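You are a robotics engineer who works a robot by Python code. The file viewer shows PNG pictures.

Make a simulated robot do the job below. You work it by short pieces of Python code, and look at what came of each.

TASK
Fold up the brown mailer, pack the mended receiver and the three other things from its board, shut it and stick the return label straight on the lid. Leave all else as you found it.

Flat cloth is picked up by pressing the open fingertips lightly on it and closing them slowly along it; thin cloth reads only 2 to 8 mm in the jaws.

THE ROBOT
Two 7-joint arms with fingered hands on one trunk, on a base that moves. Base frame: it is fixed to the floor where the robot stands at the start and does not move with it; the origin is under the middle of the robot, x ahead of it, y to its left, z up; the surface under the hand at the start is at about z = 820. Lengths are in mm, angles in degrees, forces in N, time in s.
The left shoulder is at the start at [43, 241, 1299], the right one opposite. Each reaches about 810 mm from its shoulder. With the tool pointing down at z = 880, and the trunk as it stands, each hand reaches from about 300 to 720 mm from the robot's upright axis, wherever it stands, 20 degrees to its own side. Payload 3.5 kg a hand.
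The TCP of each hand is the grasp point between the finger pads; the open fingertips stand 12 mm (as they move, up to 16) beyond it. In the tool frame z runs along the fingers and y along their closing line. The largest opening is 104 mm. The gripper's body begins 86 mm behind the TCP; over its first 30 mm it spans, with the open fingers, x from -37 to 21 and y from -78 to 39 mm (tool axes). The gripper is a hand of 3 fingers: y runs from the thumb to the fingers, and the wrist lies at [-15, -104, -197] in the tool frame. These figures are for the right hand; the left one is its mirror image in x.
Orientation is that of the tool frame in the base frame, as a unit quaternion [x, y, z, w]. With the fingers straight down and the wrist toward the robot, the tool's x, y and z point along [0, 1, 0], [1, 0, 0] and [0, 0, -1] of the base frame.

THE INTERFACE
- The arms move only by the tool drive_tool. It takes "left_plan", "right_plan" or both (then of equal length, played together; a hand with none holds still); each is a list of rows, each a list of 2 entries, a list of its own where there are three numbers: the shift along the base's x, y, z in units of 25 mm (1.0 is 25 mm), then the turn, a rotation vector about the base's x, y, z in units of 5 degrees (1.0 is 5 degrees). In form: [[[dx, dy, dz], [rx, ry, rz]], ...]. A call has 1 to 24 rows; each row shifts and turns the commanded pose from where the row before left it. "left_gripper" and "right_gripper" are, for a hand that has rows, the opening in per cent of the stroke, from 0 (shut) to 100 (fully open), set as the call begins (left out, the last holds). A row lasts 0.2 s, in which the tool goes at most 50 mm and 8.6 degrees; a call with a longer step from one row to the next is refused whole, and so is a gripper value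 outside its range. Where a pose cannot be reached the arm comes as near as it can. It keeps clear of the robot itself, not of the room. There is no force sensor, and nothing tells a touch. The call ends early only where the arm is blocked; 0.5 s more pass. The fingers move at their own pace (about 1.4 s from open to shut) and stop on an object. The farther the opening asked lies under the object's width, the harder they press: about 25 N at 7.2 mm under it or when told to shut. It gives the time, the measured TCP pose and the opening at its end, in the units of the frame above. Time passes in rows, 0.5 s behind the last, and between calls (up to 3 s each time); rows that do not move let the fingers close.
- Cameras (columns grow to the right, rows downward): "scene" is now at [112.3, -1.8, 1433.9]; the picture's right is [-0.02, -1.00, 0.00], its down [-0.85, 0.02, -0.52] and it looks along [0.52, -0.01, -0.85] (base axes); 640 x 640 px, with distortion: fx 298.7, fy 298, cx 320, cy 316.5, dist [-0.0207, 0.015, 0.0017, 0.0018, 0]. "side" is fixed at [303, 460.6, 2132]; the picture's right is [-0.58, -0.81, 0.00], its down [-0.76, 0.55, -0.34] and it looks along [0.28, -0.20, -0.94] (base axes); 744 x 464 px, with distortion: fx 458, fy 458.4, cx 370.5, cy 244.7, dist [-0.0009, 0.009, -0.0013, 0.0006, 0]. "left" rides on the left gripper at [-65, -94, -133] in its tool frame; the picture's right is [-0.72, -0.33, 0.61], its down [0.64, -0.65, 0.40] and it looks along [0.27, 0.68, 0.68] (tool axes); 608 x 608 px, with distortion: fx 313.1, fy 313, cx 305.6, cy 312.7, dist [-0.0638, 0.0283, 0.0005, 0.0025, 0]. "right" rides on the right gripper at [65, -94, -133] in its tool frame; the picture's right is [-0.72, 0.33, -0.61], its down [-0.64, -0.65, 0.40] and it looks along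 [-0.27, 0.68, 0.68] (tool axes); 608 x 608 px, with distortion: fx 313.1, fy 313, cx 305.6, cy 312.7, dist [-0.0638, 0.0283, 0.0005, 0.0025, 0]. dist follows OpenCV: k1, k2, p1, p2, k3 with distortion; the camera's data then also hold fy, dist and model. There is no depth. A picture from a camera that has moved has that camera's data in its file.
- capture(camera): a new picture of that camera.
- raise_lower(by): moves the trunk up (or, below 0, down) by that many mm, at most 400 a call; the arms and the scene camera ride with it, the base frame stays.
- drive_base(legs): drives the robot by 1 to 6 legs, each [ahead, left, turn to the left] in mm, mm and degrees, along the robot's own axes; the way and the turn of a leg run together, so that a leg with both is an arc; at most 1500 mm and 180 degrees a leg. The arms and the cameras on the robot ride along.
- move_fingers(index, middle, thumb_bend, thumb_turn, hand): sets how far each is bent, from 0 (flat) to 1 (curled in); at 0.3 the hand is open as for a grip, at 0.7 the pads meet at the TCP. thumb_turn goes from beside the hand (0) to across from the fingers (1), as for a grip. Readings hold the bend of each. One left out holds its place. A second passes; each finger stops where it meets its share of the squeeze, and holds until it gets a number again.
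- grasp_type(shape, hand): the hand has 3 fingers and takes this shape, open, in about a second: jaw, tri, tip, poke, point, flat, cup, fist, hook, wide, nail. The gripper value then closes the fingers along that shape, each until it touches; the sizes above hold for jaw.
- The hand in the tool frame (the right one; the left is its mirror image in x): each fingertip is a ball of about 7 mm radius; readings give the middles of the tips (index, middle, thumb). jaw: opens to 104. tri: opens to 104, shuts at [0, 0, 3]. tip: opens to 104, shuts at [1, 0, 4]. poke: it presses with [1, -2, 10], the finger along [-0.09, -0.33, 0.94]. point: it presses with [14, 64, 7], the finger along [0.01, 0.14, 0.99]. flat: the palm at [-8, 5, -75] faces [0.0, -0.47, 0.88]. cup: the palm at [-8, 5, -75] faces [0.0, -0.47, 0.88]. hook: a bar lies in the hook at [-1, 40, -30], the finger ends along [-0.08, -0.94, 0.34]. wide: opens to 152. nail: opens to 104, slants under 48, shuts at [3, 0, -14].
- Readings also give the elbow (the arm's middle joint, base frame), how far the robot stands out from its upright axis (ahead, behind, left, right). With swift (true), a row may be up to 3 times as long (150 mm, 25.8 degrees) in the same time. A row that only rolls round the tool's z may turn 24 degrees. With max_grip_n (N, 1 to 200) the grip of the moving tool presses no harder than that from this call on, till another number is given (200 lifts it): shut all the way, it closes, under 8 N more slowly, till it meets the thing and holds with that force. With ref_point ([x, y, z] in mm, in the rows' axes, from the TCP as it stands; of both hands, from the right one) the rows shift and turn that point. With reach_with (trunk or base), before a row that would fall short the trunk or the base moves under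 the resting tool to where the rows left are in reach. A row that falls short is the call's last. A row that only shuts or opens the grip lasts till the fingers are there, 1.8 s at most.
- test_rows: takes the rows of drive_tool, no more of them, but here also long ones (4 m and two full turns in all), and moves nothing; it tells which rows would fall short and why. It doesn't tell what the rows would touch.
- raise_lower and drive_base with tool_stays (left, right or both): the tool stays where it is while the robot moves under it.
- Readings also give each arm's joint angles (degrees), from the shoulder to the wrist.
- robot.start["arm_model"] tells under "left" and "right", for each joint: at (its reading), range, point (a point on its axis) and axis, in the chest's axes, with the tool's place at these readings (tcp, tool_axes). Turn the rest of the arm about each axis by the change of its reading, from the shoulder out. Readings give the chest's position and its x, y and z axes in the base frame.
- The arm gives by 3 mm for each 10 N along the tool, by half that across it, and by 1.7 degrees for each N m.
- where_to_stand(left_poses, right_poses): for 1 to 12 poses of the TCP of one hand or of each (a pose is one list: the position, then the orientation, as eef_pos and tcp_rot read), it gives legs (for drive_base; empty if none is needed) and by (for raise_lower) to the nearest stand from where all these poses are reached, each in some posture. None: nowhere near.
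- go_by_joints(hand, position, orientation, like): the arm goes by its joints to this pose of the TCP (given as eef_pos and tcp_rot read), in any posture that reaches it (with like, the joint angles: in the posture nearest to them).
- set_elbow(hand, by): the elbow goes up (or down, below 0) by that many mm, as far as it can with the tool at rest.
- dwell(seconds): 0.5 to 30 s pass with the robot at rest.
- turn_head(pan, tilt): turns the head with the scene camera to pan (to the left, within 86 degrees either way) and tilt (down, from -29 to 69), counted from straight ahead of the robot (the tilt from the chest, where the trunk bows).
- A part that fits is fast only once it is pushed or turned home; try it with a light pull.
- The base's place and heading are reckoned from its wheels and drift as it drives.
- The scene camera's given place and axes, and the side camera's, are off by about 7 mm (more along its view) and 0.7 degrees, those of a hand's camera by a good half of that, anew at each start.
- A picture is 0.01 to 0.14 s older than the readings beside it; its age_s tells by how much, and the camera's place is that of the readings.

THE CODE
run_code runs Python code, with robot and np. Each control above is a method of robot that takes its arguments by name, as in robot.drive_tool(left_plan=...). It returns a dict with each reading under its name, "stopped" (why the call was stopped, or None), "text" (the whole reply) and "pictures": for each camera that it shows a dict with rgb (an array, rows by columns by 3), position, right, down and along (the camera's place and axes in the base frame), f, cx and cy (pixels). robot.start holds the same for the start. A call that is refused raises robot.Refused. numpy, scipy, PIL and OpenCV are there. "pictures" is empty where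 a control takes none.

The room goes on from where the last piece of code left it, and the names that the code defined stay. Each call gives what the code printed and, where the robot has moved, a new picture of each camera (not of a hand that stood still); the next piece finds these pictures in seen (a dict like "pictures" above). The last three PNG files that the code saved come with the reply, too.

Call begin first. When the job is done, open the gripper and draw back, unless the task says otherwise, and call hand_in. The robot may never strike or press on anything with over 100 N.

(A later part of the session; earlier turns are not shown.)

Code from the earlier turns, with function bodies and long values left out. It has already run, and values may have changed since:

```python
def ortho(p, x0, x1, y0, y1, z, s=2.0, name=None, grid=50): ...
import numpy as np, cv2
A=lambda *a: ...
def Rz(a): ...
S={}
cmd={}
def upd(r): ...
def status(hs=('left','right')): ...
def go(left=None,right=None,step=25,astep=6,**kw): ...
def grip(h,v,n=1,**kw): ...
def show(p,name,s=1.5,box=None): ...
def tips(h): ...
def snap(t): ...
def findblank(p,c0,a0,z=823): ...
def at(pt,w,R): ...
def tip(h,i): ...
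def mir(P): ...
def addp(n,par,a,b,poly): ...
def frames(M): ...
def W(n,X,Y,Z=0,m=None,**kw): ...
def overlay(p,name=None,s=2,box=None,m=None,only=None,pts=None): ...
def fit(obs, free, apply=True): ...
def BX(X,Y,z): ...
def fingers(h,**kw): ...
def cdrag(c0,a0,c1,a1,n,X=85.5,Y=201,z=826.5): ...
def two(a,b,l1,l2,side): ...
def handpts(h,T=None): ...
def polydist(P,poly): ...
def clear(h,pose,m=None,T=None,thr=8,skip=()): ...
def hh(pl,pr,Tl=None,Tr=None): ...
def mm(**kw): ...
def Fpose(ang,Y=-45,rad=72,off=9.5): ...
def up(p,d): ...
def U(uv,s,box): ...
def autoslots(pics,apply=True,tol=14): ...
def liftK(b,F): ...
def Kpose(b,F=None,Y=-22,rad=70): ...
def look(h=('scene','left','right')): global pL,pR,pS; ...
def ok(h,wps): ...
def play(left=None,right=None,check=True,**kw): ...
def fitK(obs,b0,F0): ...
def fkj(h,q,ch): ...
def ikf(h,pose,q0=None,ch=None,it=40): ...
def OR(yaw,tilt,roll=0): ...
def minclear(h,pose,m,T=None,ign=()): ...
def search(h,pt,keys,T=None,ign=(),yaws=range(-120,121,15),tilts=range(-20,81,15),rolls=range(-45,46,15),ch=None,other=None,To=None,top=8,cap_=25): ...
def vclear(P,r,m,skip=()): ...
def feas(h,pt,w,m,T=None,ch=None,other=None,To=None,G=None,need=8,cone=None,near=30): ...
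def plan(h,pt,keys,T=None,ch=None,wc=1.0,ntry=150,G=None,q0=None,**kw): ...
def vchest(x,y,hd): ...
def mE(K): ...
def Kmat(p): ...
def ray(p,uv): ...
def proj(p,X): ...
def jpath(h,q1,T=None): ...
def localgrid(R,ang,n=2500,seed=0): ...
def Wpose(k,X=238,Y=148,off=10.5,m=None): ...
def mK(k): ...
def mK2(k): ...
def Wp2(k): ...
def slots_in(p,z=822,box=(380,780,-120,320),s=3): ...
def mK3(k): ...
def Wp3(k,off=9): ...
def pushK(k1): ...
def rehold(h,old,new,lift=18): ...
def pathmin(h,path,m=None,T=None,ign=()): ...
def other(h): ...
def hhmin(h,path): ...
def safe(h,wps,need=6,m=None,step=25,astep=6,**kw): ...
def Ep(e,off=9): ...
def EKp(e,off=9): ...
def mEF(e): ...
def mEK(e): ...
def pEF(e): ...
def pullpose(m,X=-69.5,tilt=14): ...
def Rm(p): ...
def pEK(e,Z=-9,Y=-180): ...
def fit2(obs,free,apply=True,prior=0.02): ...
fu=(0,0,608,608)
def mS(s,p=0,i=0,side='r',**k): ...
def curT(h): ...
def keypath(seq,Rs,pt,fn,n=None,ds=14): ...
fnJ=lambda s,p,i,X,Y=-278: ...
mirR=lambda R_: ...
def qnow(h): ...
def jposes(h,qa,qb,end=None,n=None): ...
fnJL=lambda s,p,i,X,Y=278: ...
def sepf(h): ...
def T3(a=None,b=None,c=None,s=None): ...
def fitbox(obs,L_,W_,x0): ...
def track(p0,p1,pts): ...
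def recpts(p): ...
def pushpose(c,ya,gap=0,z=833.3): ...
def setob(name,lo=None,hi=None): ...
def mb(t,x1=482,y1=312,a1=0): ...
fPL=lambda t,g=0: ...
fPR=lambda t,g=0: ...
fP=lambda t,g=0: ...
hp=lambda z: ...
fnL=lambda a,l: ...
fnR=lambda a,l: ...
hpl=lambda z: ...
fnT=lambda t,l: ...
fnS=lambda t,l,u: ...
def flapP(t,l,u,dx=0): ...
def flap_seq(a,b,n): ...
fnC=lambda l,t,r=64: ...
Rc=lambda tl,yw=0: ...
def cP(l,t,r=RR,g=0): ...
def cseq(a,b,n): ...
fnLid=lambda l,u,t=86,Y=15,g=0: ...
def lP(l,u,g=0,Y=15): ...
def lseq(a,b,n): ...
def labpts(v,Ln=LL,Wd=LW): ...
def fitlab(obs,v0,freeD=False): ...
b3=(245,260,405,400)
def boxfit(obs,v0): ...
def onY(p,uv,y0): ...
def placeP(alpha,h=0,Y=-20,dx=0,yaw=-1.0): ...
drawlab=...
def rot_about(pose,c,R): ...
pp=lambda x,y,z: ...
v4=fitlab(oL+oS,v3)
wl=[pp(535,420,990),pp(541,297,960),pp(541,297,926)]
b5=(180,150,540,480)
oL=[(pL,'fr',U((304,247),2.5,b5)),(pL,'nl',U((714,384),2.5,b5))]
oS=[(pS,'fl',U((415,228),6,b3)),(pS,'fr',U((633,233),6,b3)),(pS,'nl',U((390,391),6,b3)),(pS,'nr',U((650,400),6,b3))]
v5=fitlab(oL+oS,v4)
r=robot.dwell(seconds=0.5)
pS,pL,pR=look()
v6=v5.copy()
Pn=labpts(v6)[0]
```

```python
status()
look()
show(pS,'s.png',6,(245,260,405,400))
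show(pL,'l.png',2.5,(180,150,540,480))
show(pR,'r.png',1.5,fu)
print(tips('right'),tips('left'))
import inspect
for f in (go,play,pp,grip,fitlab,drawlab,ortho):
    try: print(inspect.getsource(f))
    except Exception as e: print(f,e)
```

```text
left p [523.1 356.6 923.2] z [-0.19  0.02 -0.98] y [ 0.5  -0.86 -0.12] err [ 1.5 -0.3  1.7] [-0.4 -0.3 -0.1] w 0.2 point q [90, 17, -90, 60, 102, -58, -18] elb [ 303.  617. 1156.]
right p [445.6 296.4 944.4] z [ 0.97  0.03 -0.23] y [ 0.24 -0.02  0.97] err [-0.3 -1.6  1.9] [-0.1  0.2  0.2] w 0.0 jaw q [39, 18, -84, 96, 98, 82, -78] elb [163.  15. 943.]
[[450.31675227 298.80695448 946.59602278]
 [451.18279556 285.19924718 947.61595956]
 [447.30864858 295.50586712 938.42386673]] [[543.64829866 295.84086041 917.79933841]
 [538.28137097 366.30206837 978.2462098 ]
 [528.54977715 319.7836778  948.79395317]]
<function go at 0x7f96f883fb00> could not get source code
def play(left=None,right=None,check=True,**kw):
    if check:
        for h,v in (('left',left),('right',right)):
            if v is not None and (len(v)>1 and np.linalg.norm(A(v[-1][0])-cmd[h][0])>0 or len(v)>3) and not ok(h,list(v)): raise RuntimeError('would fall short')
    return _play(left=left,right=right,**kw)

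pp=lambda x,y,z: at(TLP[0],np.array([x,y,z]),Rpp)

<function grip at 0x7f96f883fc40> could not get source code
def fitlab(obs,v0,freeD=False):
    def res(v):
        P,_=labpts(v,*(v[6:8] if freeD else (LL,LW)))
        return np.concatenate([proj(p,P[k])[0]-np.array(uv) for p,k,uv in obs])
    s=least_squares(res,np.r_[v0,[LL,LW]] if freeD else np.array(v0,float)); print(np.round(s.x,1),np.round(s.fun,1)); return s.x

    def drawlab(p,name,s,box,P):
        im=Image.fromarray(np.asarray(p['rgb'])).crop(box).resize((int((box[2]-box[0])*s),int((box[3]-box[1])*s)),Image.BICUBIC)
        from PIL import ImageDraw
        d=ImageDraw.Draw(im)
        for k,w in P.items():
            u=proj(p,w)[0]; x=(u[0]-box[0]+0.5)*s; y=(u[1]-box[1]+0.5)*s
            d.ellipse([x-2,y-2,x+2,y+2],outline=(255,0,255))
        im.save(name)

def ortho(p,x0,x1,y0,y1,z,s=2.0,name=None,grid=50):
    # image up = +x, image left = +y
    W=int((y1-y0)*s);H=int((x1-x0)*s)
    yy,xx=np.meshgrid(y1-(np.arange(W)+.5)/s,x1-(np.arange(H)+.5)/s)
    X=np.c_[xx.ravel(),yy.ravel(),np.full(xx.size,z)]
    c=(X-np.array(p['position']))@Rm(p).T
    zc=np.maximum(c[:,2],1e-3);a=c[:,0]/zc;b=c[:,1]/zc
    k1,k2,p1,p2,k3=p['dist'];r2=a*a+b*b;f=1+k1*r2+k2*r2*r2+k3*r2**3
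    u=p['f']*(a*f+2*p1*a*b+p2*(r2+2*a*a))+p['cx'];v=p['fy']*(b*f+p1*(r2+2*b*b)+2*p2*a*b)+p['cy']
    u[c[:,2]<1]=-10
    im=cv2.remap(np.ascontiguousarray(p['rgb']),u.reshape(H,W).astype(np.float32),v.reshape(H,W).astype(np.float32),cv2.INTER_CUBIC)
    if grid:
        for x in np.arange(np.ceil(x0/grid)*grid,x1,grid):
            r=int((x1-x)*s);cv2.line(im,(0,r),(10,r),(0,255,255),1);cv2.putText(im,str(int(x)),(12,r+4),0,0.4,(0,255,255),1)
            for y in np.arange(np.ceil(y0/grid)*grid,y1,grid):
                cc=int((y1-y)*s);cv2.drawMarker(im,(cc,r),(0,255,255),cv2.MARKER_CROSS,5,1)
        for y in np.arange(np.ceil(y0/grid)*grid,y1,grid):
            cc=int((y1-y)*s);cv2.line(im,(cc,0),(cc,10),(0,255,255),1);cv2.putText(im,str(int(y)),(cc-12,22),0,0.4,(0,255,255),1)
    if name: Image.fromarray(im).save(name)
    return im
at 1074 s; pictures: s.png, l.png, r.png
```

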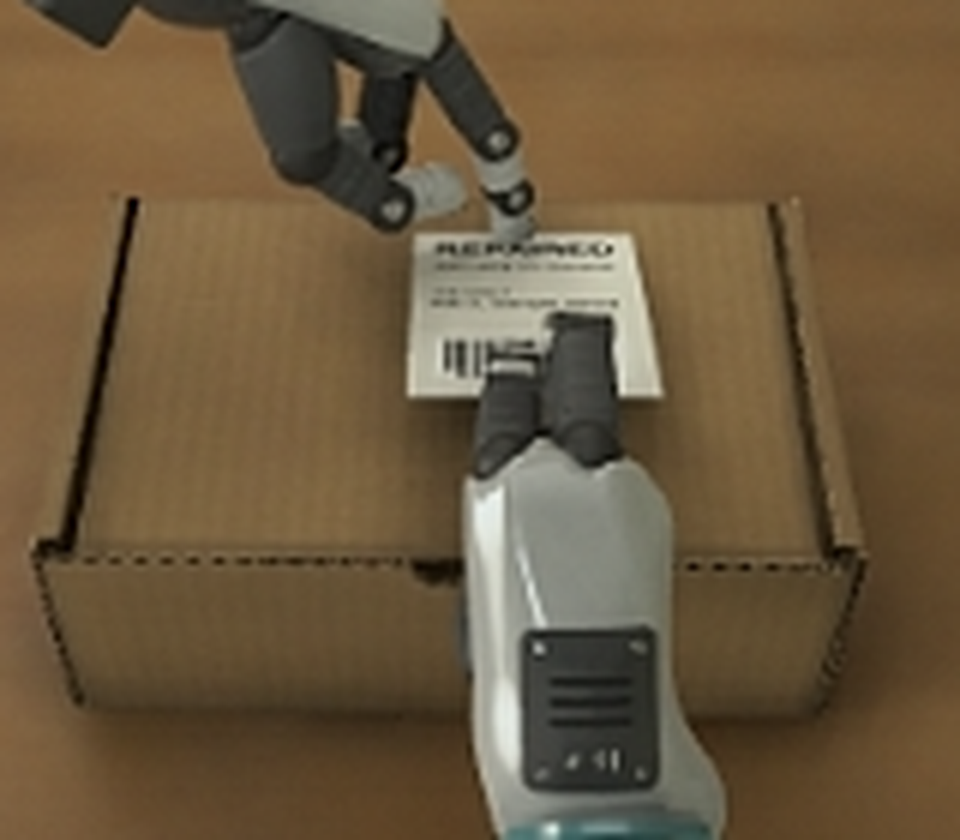

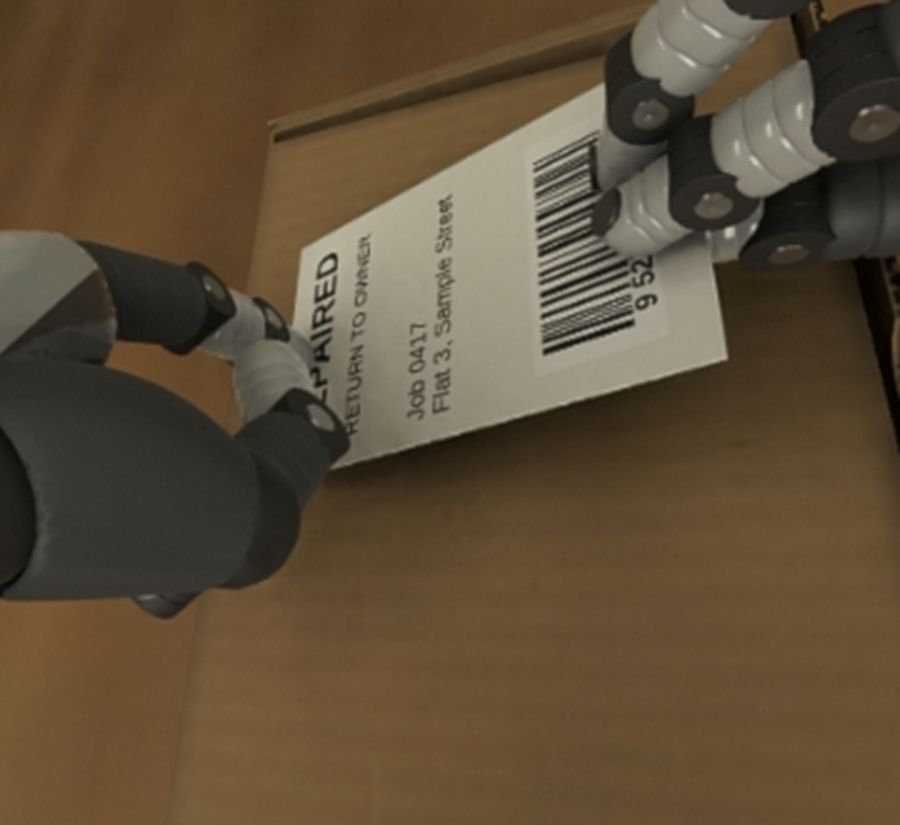

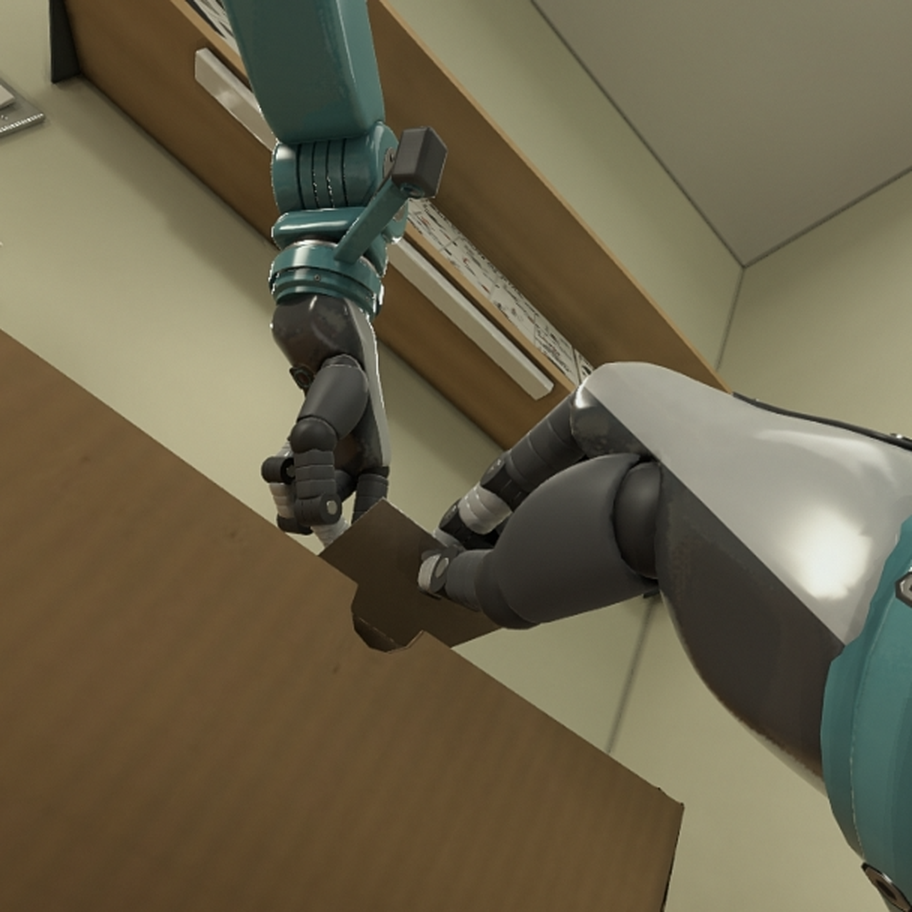

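```python
b3=(245,260,405,400); b5=(180,150,540,480)
obs=[(pS,'fl',U((414,234),6,b3)),(pS,'fr',U((634,234),6,b3)),(pS,'nl',U((407,397),6,b3)),(pS,'nr',U((663,398),6,b3)),
     (pL,'fr',U((303,249),2.5,b5)),(pL,'nl',U((727,360),2.5,b5))]
go(left=[pp(541,297,914)],step=2)
status()
print({k:v for k,v in robot.dwell(seconds=0.5).items() if k not in('pictures','text')})
```

```text
left p [524.1 356.4 922.2] z [-0.19  0.02 -0.98] y [ 0.5  -0.86 -0.12] err [ 2.4 -0.5  2.2] [-0.4 -0.3 -0. ] w 95.8 point q [89, 17, -89, 60, 102, -58, -18] elb [ 300.  618. 1158.]
left p [524.1 356.4 922.2] z [-0.19  0.02 -0.98] y [ 0.5  -0.86 -0.12] err [ 2.4 -0.5  2.2] [-0.4 -0.3 -0. ] w 95.8 point q [89, 17, -89, 60, 102, -58, -18] elb [ 300.  618. 1158.]
right p [445.6 296.5 944.4] z [ 0.97  0.03 -0.23] y [ 0.24 -0.02  0.97] err [-0.4 -1.5  1.9] [-0.1  0.2  0.2] w 0.0 jaw q [39, 18, -84, 96, 98, 82, -78] elb [163.  15. 943.]
{'stopped': None, 'time_s': 1074.7, 'left_eef_pos': [594.5, 219.7, 922.5], 'left_tcp_rot': [0.984, 0.148, -0.085, -0.046], 'left_grip_width': 95.8, 'left_shape': 'point', 'left_bend': [0.3, 1.0, 0.99, 0.87], 'left_fingertips': [[-14.0, 61.6, 0.8], [9.2, -7.3, -56.7], [-18.4, 31.2, -27.0]], 'left_joint angles': [89.4, 17.2, -89.4, 60.3, 101.9, -58.0, -18.4], 'left_elbow': [439.4, 528.0, 1158.0], 'right_eef_pos': [503.8, 180.8, 944.4], 'right_tcp_rot': [0.617, 0.487, 0.394, 0.477], 'right_grip_width': 0.0, 'right_shape': 'jaw', 'right_bend': [0.7, 0.71, 0.7, 1.0], 'right_fingertips': [[2.3, 3.2, 4.1], [-11.3, 4.6, 4.3], [-1.1, -5.4, 3.0]], 'right_joint angles': [38.6, 17.7, -84.1, 96.1, 97.9, 81.8, -77.5], 'right_elbow': [162.1, -24.6, 942.7], 'trunk travel left (down, up)': [-294.0, 460.0], 'robot x, y, heading': [17.9, 322.4, -14.1], 'stands out': [641.0, 240.0, 367.0, 363.0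], 'chest position': [65.0, 311.3, 1200.4], 'chest axes': [[0.9617, -0.2404, -0.1317], [0.2426, 0.9701, 0.0], [0.1278, -0.0319, 0.9913]], 'head pan, tilt': [0.0, 46.0]}
at 1075 s; pictures: scene, left, side
```

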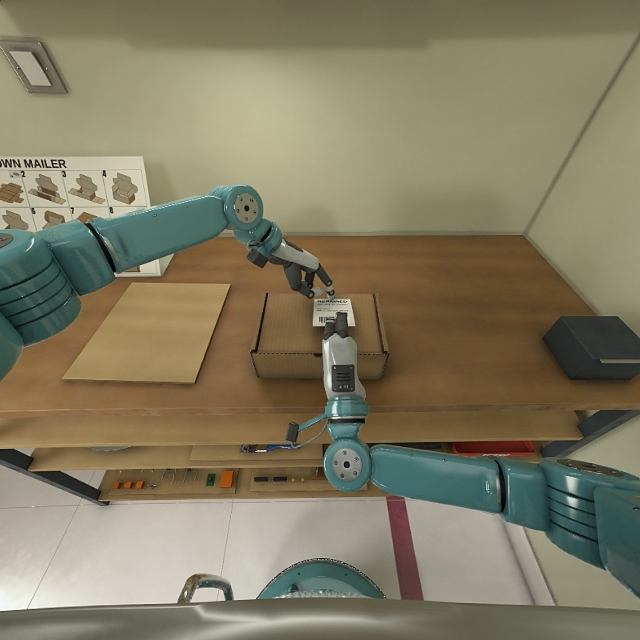

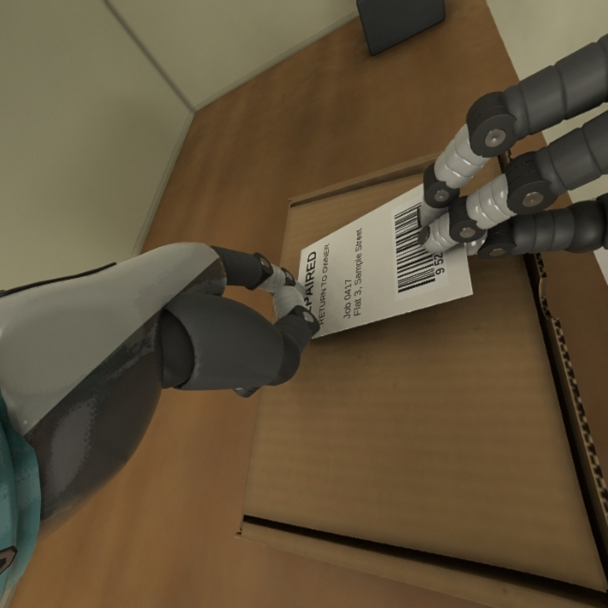

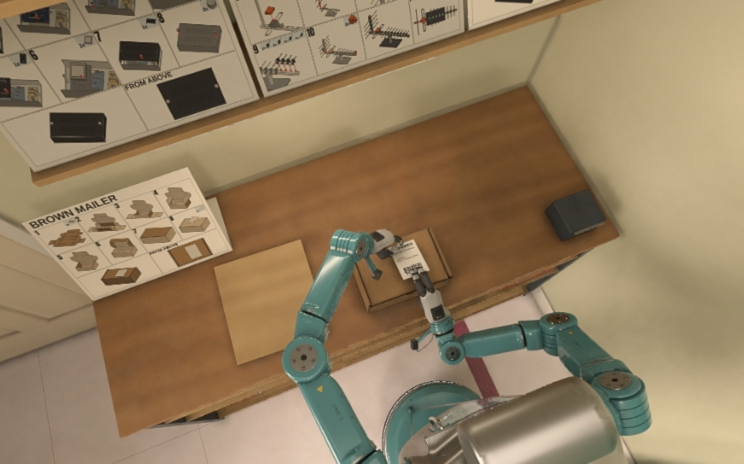

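```python
r=robot.move_fingers(index=0.55,middle=0.55,hand='right'); upd(r)
print(r['right_bend'],r['right_fingertips'])
look()
show(pS,'s.png',6,b3)
show(pL,'l.png',2.5,b5)
status()
```

```text
[0.56, 0.56, 0.72, 1.0] [[-0.3, 20.8, 6.8], [-13.1, 24.6, 4.5], [-0.7, -6.2, 3.0]]
left p [524.2 356.6 922.4] z [-0.19  0.02 -0.98] y [ 0.5  -0.86 -0.12] err [ 2.5 -0.4  2.4] [-0.5 -0.3 -0. ] w 95.8 point q [89, 17, -89, 60, 102, -58, -18] elb [ 300.  618. 1158.]
right p [446.8 296.1 943.2] z [ 0.97  0.03 -0.23] y [ 0.23 -0.02  0.97] err [ 0.9 -1.9  0.7] [-0.   0.1  0.1] w 12.5 fingers q [39, 18, -84, 96, 98, 82, -77] elb [163.  13. 944.]
at 1076 s; pictures: scene, right, side, s.png, l.png
```

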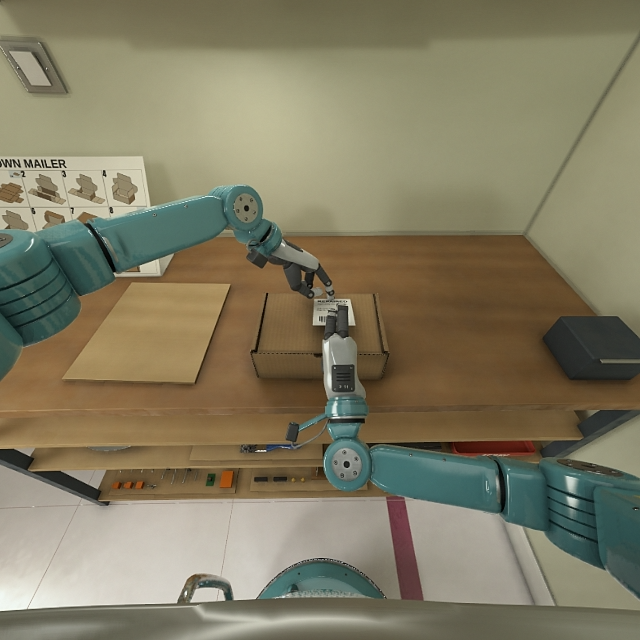

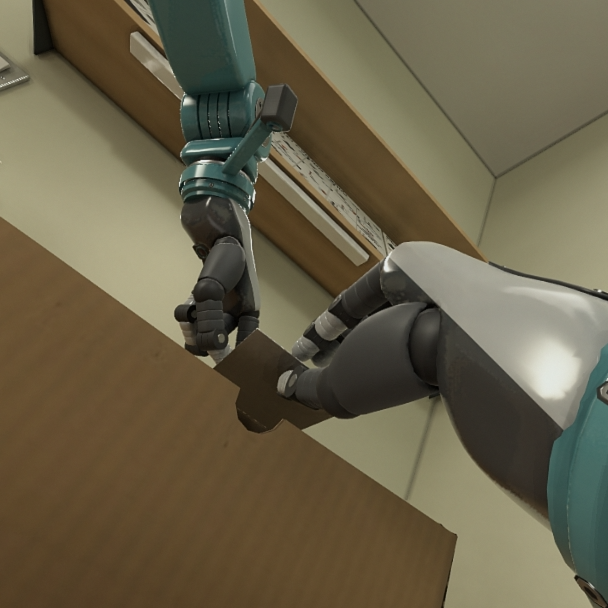

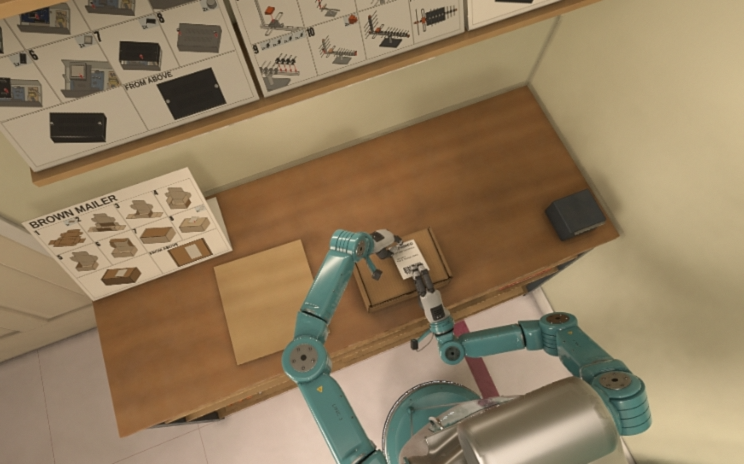

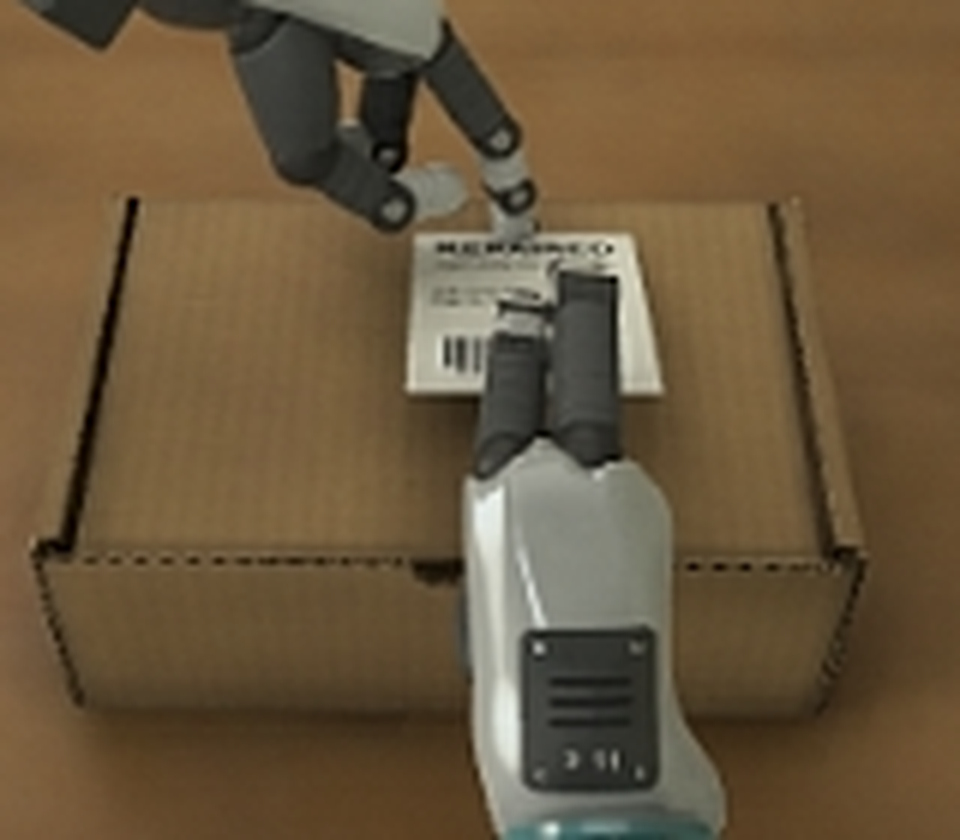

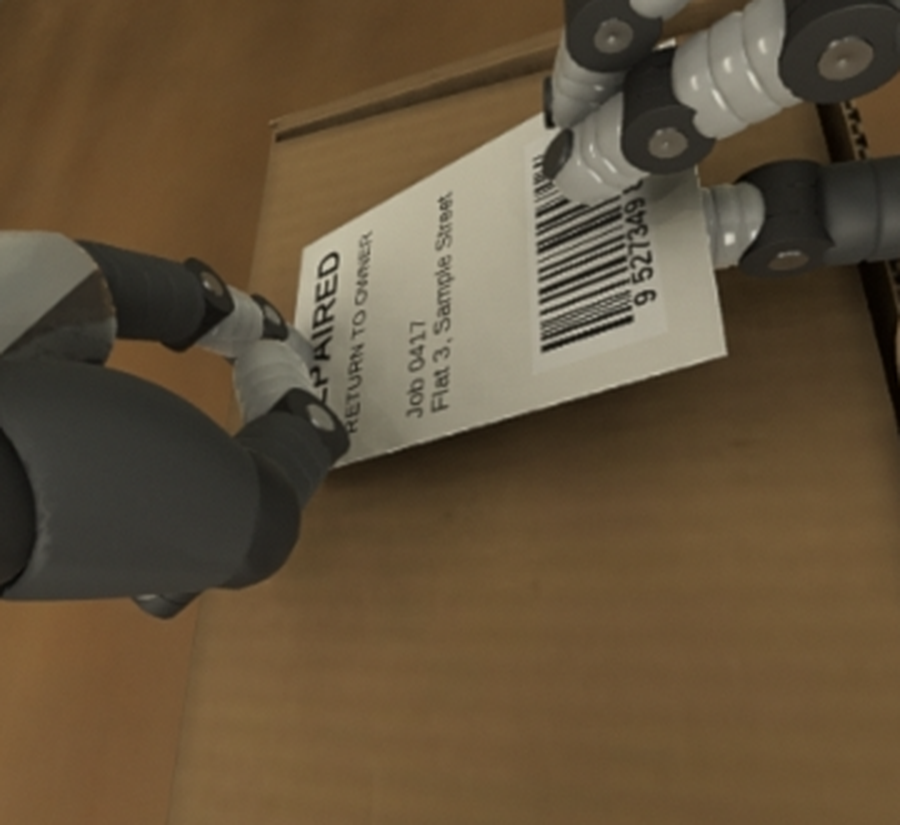

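```python
p0=cmd['right']
dirb=Rz(-1).apply([-1,0,0])
w1=(A(p0[0])+dirb*22+A([0,0,-2]),p0[1]); w2=(A(p0[0])+dirb*45+A([0,0,-2]),p0[1])
print(ok('right',[w1,w2]))
go(right=[w1],step=2)
go(right=[w2],step=6)
status()
look()
show(pS,'s.png',6,b3)
show(pL,'l.png',2.5,b5)
```

```text
True
right p [424.2 298.9 941.6] z [ 0.97  0.03 -0.23] y [ 0.23 -0.02  0.97] err [0.3 0.5 1.1] [-0.   0.1  0.1] w 15.1 fingers q [36, 18, -85, 98, 96, 83, -79] elb [150.  10. 940.]
right p [401.5 299.5 940.8] z [ 0.97  0.03 -0.23] y [ 0.23 -0.02  0.97] err [0.5 0.7 0.3] [-0.1  0.1  0. ] w 17.6 fingers q [35, 19, -87, 102, 94, 86, -81] elb [140.   6. 935.]
left p [524.1 357.  922.6] z [-0.19  0.02 -0.98] y [ 0.51 -0.85 -0.12] err [2.4 0.  2.6] [-0.4 -0.4  0.1] w 0.0 point q [89, 17, -90, 60, 102, -58, -18] elb [ 300.  618. 1158.]
right p [401.5 299.5 940.8] z [ 0.97  0.03 -0.23] y [ 0.23 -0.02  0.97] err [0.5 0.7 0.3] [-0.1  0.1  0. ] w 17.6 fingers q [35, 19, -87, 102, 94, 86, -81] elb [140.   6. 935.]
at 1080 s; pictures: scene, right, left, side, s.png, l.png
```

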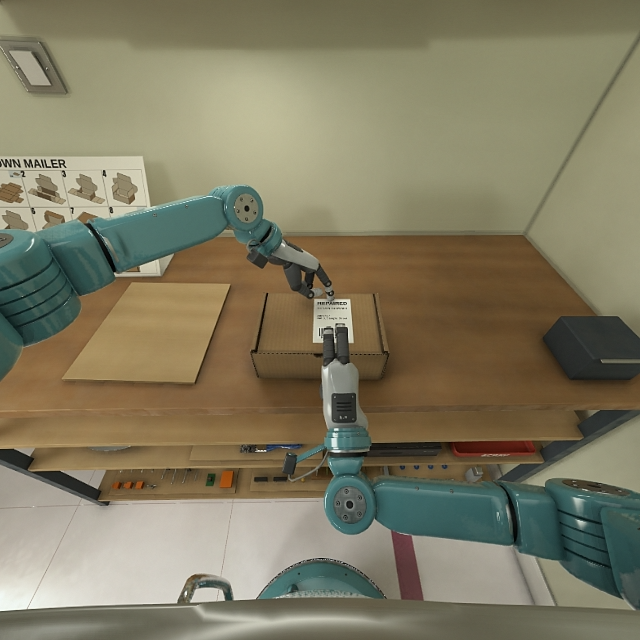

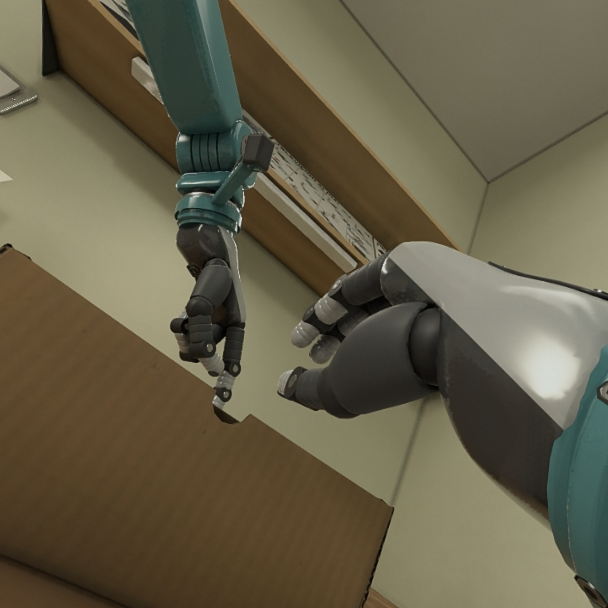

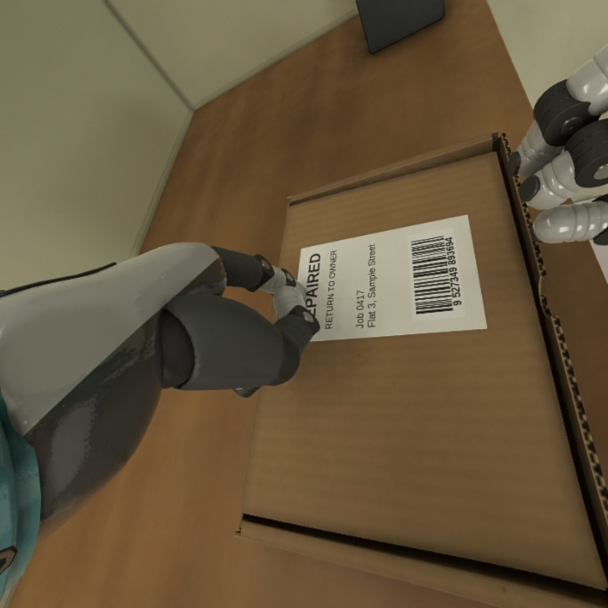

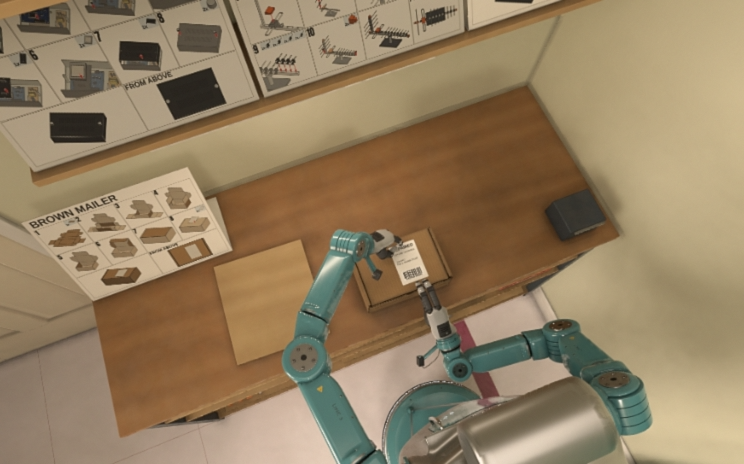

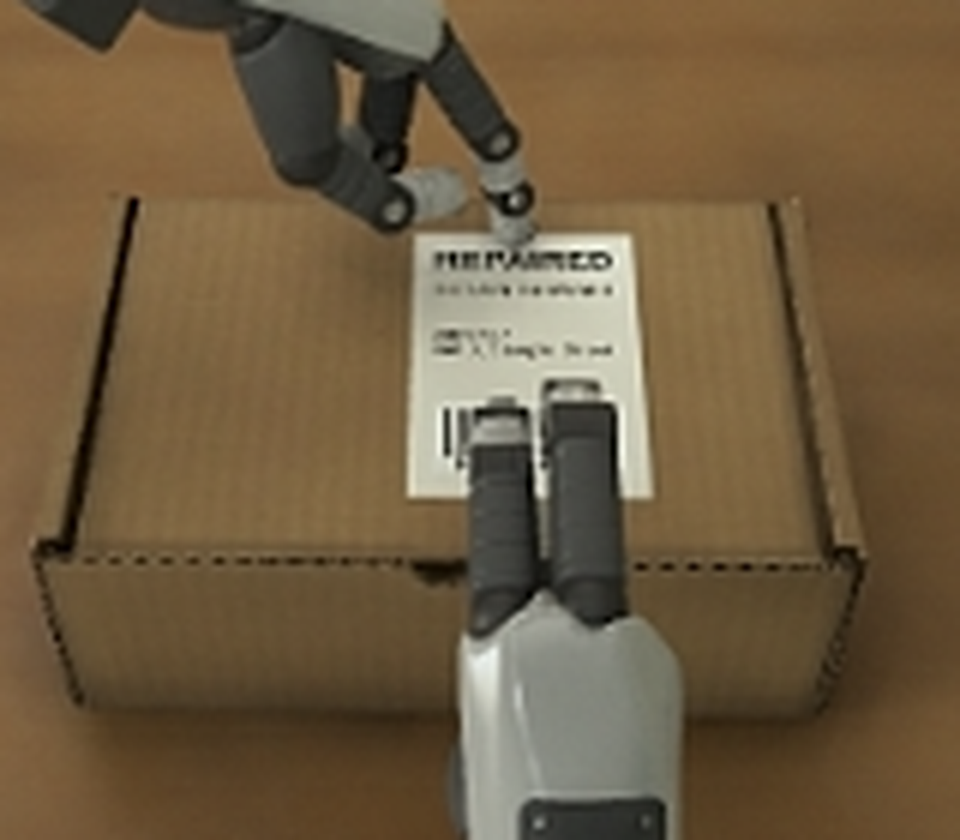

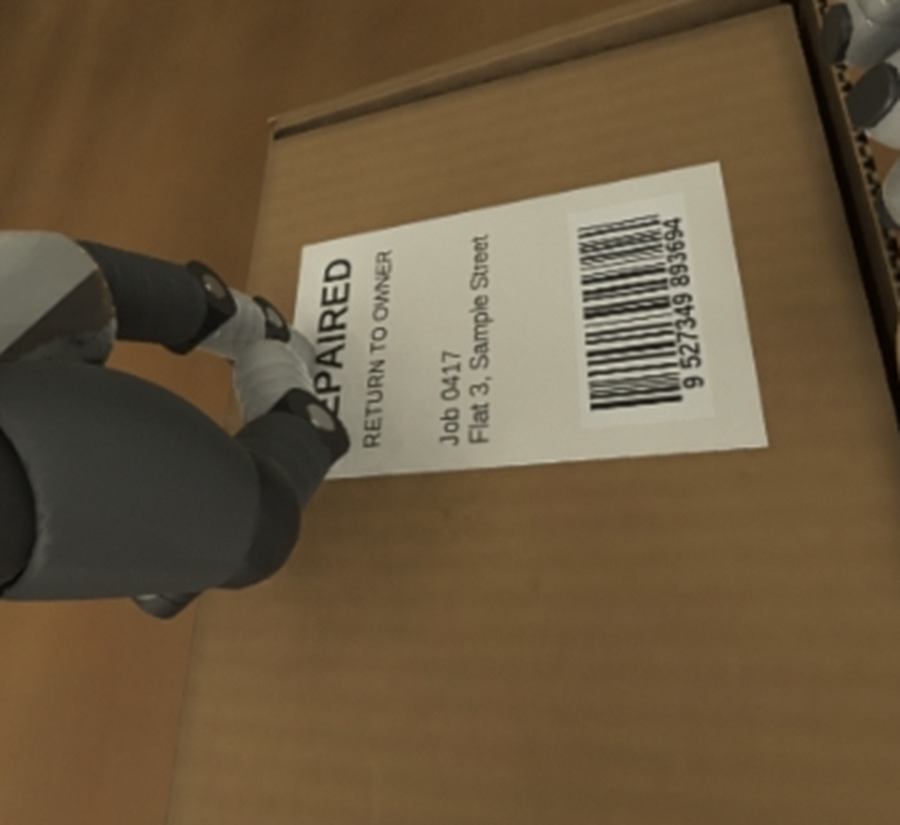

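```python
ortho(pL,395,585,190,445,906.5,3.5,'o1.png',50)
ortho(pS,395,585,190,445,906.5,3.5,'o2.png',50)
def bp(p,uv,zf):
    # back-project on sloping lid plane
    from scipy.optimize import least_squares
    s=least_squares(lambda v: proj(p,A([v[0],v[1],zf(v[0])]))[0]-np.array(uv),[490,300]); return s.x
zf=lambda x: 904+(x-410.5)/155.5*4.5
for nm,p,s_,b_,pts in (('S',pS,6,b3,dict(fl=(414,234),fr=(634,234),nl=(408,496),nr=(654,497),lbl=(139,200),lbr=(768,204),lfl=(75,548),lfr=(822,555))),('L',pL,2.5,b5,dict(fr=(303,246),nr=(719,162),nl=(767,446),l=(330,478),lbr=(274,140),lfr=(790,5)))):
    Q={k:bp(p,U(v,s_,b_),zf) for k,v in pts.items()}
    print(nm,{k:np.round(v,1) for k,v in Q.items()})
    ang=lambda a,b: round(np.degrees(np.arctan2(*(Q[b]-Q[a])[::-1])),2)
    if nm=='S': print(ang('nl','fl'),ang('nr','fr'),ang('fr','fl')-90,ang('nr','nl')-90,'lid',ang('lfl','lbl'),ang('lfr','lbr'),ang('lbr','lbl')-90,ang('lfr','lfl')-90)
    else: print(ang('nl','l'),ang('nr','fr'),ang('nr','nl')-90,'lid',ang('lfr','lbr'))
```

```text
S {'fl': array([548.2, 329.7]), 'fr': array([547.7, 252.5]), 'nl': array([433. , 330.5]), 'nr': array([432.1, 254.9]), 'lbl': array([566.5, 428.4]), 'lbr': array([562.6, 203.7]), 'lfl': array([414.1, 430.5]), 'lfr': array([410.1, 206.4])}
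-0.4 -1.17 -0.4200000000000017 -0.6700000000000017 lid -0.81 -1.03 -0.980000000000004 -1.019999999999996
L {'fr': array([547.7, 254.2]), 'nr': array([434.2, 257.3]), 'nl': array([435.8, 332.8]), 'l': array([532.8, 330.6]), 'lbr': array([563.5, 204.8]), 'lfr': array([410.4, 210.1])}
-1.3 -1.59 -1.269999999999996 lid -1.98
at 1080 s; pictures: o1.png, o2.png
```

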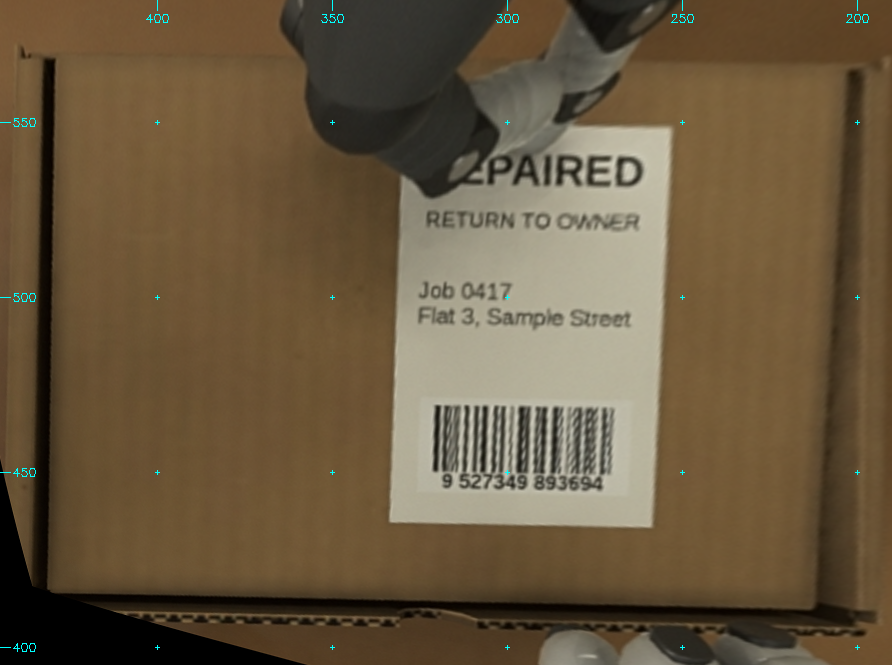

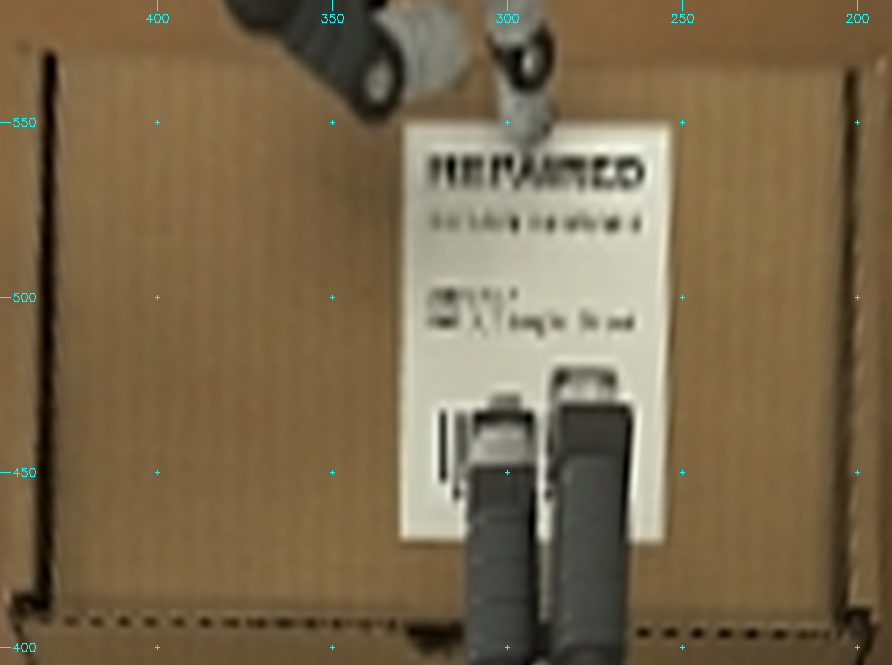

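```python
p0=cmd['right']
for d in ([0,-60,30],[10,-150,60],[20,-220,80]):
    w=(A(p0[0])+A(d),p0[1]); print(d,ok('right',[w]))
wr=[(A(p0[0])+A([0,-30,25]),p0[1]),(A(p0[0])+A([20,-220,80]),p0[1])]
print(ok('right',wr))
pts=[(491,292),(445,293),(445,320),(445,266),(491,266),(538,264),(538,319),(491,320)]
for x,y in pts: print(x,y,ok('left',[pp(x,y,935),pp(x,y,908)]))
```

```text
[0, -60, 30] True
[10, -150, 60] True
[20, -220, 80] True
True
491 292 True
445 293 True
445 320 True
445 266 True
491 266 True
538 264 True
538 319 True
491 320 True
at 1080 s; pictures: scene, side
```

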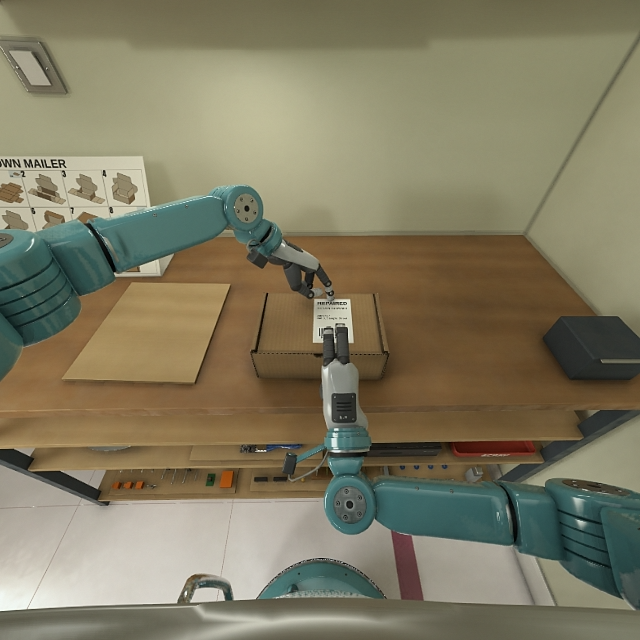

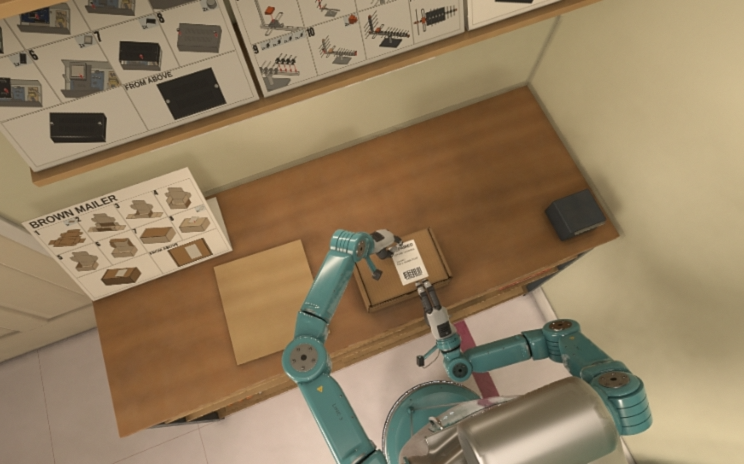

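```python
wr=[(A(p0[0])+A([0,-10,30]),p0[1]),(A(p0[0])+A([10,-150,70]),p0[1])]
go(right=wr,step=15)
go(left=[pp(541,297,932)],step=6)
go(left=[pp(491,293,930)],step=15)
zc=lambda x: zf(x)+8.5
go(left=[pp(491,293,zc(491)+2)],step=5)
go(left=[pp(491,293,zc(491)-4)],step=2)
print(tips('left')[0],zc(491))
upd(robot.dwell(seconds=1.0))
status()
look()
show(pS,'s.png',6,b3)
show(pL,'l.png',1.5,fu)
```

```text
right p [ 411.   149.  1011.6] z [ 0.97  0.03 -0.23] y [ 0.23 -0.02  0.97] err [0.1 0.2 1.1] [-0.   0.1  0.2] w 17.6 fingers q [38, 50, -81, 127, 102, 80, -77] elb [ 116. -131. 1013.]
left p [522.5 357.5 937.4] z [-0.2   0.03 -0.98] y [ 0.5  -0.85 -0.13] err [ 0.8  0.6 -0.6] [ 0.3 -0.1  0. ] w 0.0 point q [91, 17, -89, 61, 102, -60, -17] elb [ 301.  620. 1163.]
left p [473.5 353.5 933.6] z [-0.2   0.03 -0.98] y [ 0.5  -0.85 -0.13] err [ 1.9  0.6 -2.4] [ 0.2 -0.2  0. ] w 0.0 point q [92, 24, -93, 80, 97, -55, -4] elb [ 294.  657. 1172.]
left p [473.4 354.2 922.1] z [-0.2   0.03 -0.98] y [ 0.5  -0.85 -0.13] err [ 1.7  1.3 -0.7] [ 0.3 -0.1 -0.1] w 0.0 point q [91, 24, -93, 79, 96, -54, -5] elb [ 293.  655. 1163.]
left p [473.2 354.2 919.4] z [-0.19  0.02 -0.98] y [ 0.51 -0.85 -0.12] err [1.5 1.3 2.6] [-0.6 -0.5  0.1] w 95.8 point q [91, 25, -94, 80, 97, -52, -5] elb [ 295.  659. 1162.]
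[492.56498487 293.51091908 914.4906033 ] 914.8295819935691
left p [472.9 354.1 919.5] z [-0.19  0.02 -0.98] y [ 0.5  -0.86 -0.12] err [1.2 1.1 2.7] [-0.6 -0.5 -0. ] w 95.8 point q [91, 25, -94, 80, 97, -52, -5] elb [ 295.  658. 1164.]
right p [ 410.6  148.2 1011.5] z [ 0.97  0.02 -0.23] y [ 0.23 -0.02  0.97] err [-0.4 -0.6  1. ] [-0.   0.1 -0.1] w 17.6 fingers q [37, 50, -81, 127, 102, 80, -77] elb [ 116. -134. 1008.]
at 1088 s; pictures: scene, right, left, side, s.png, l.png
```

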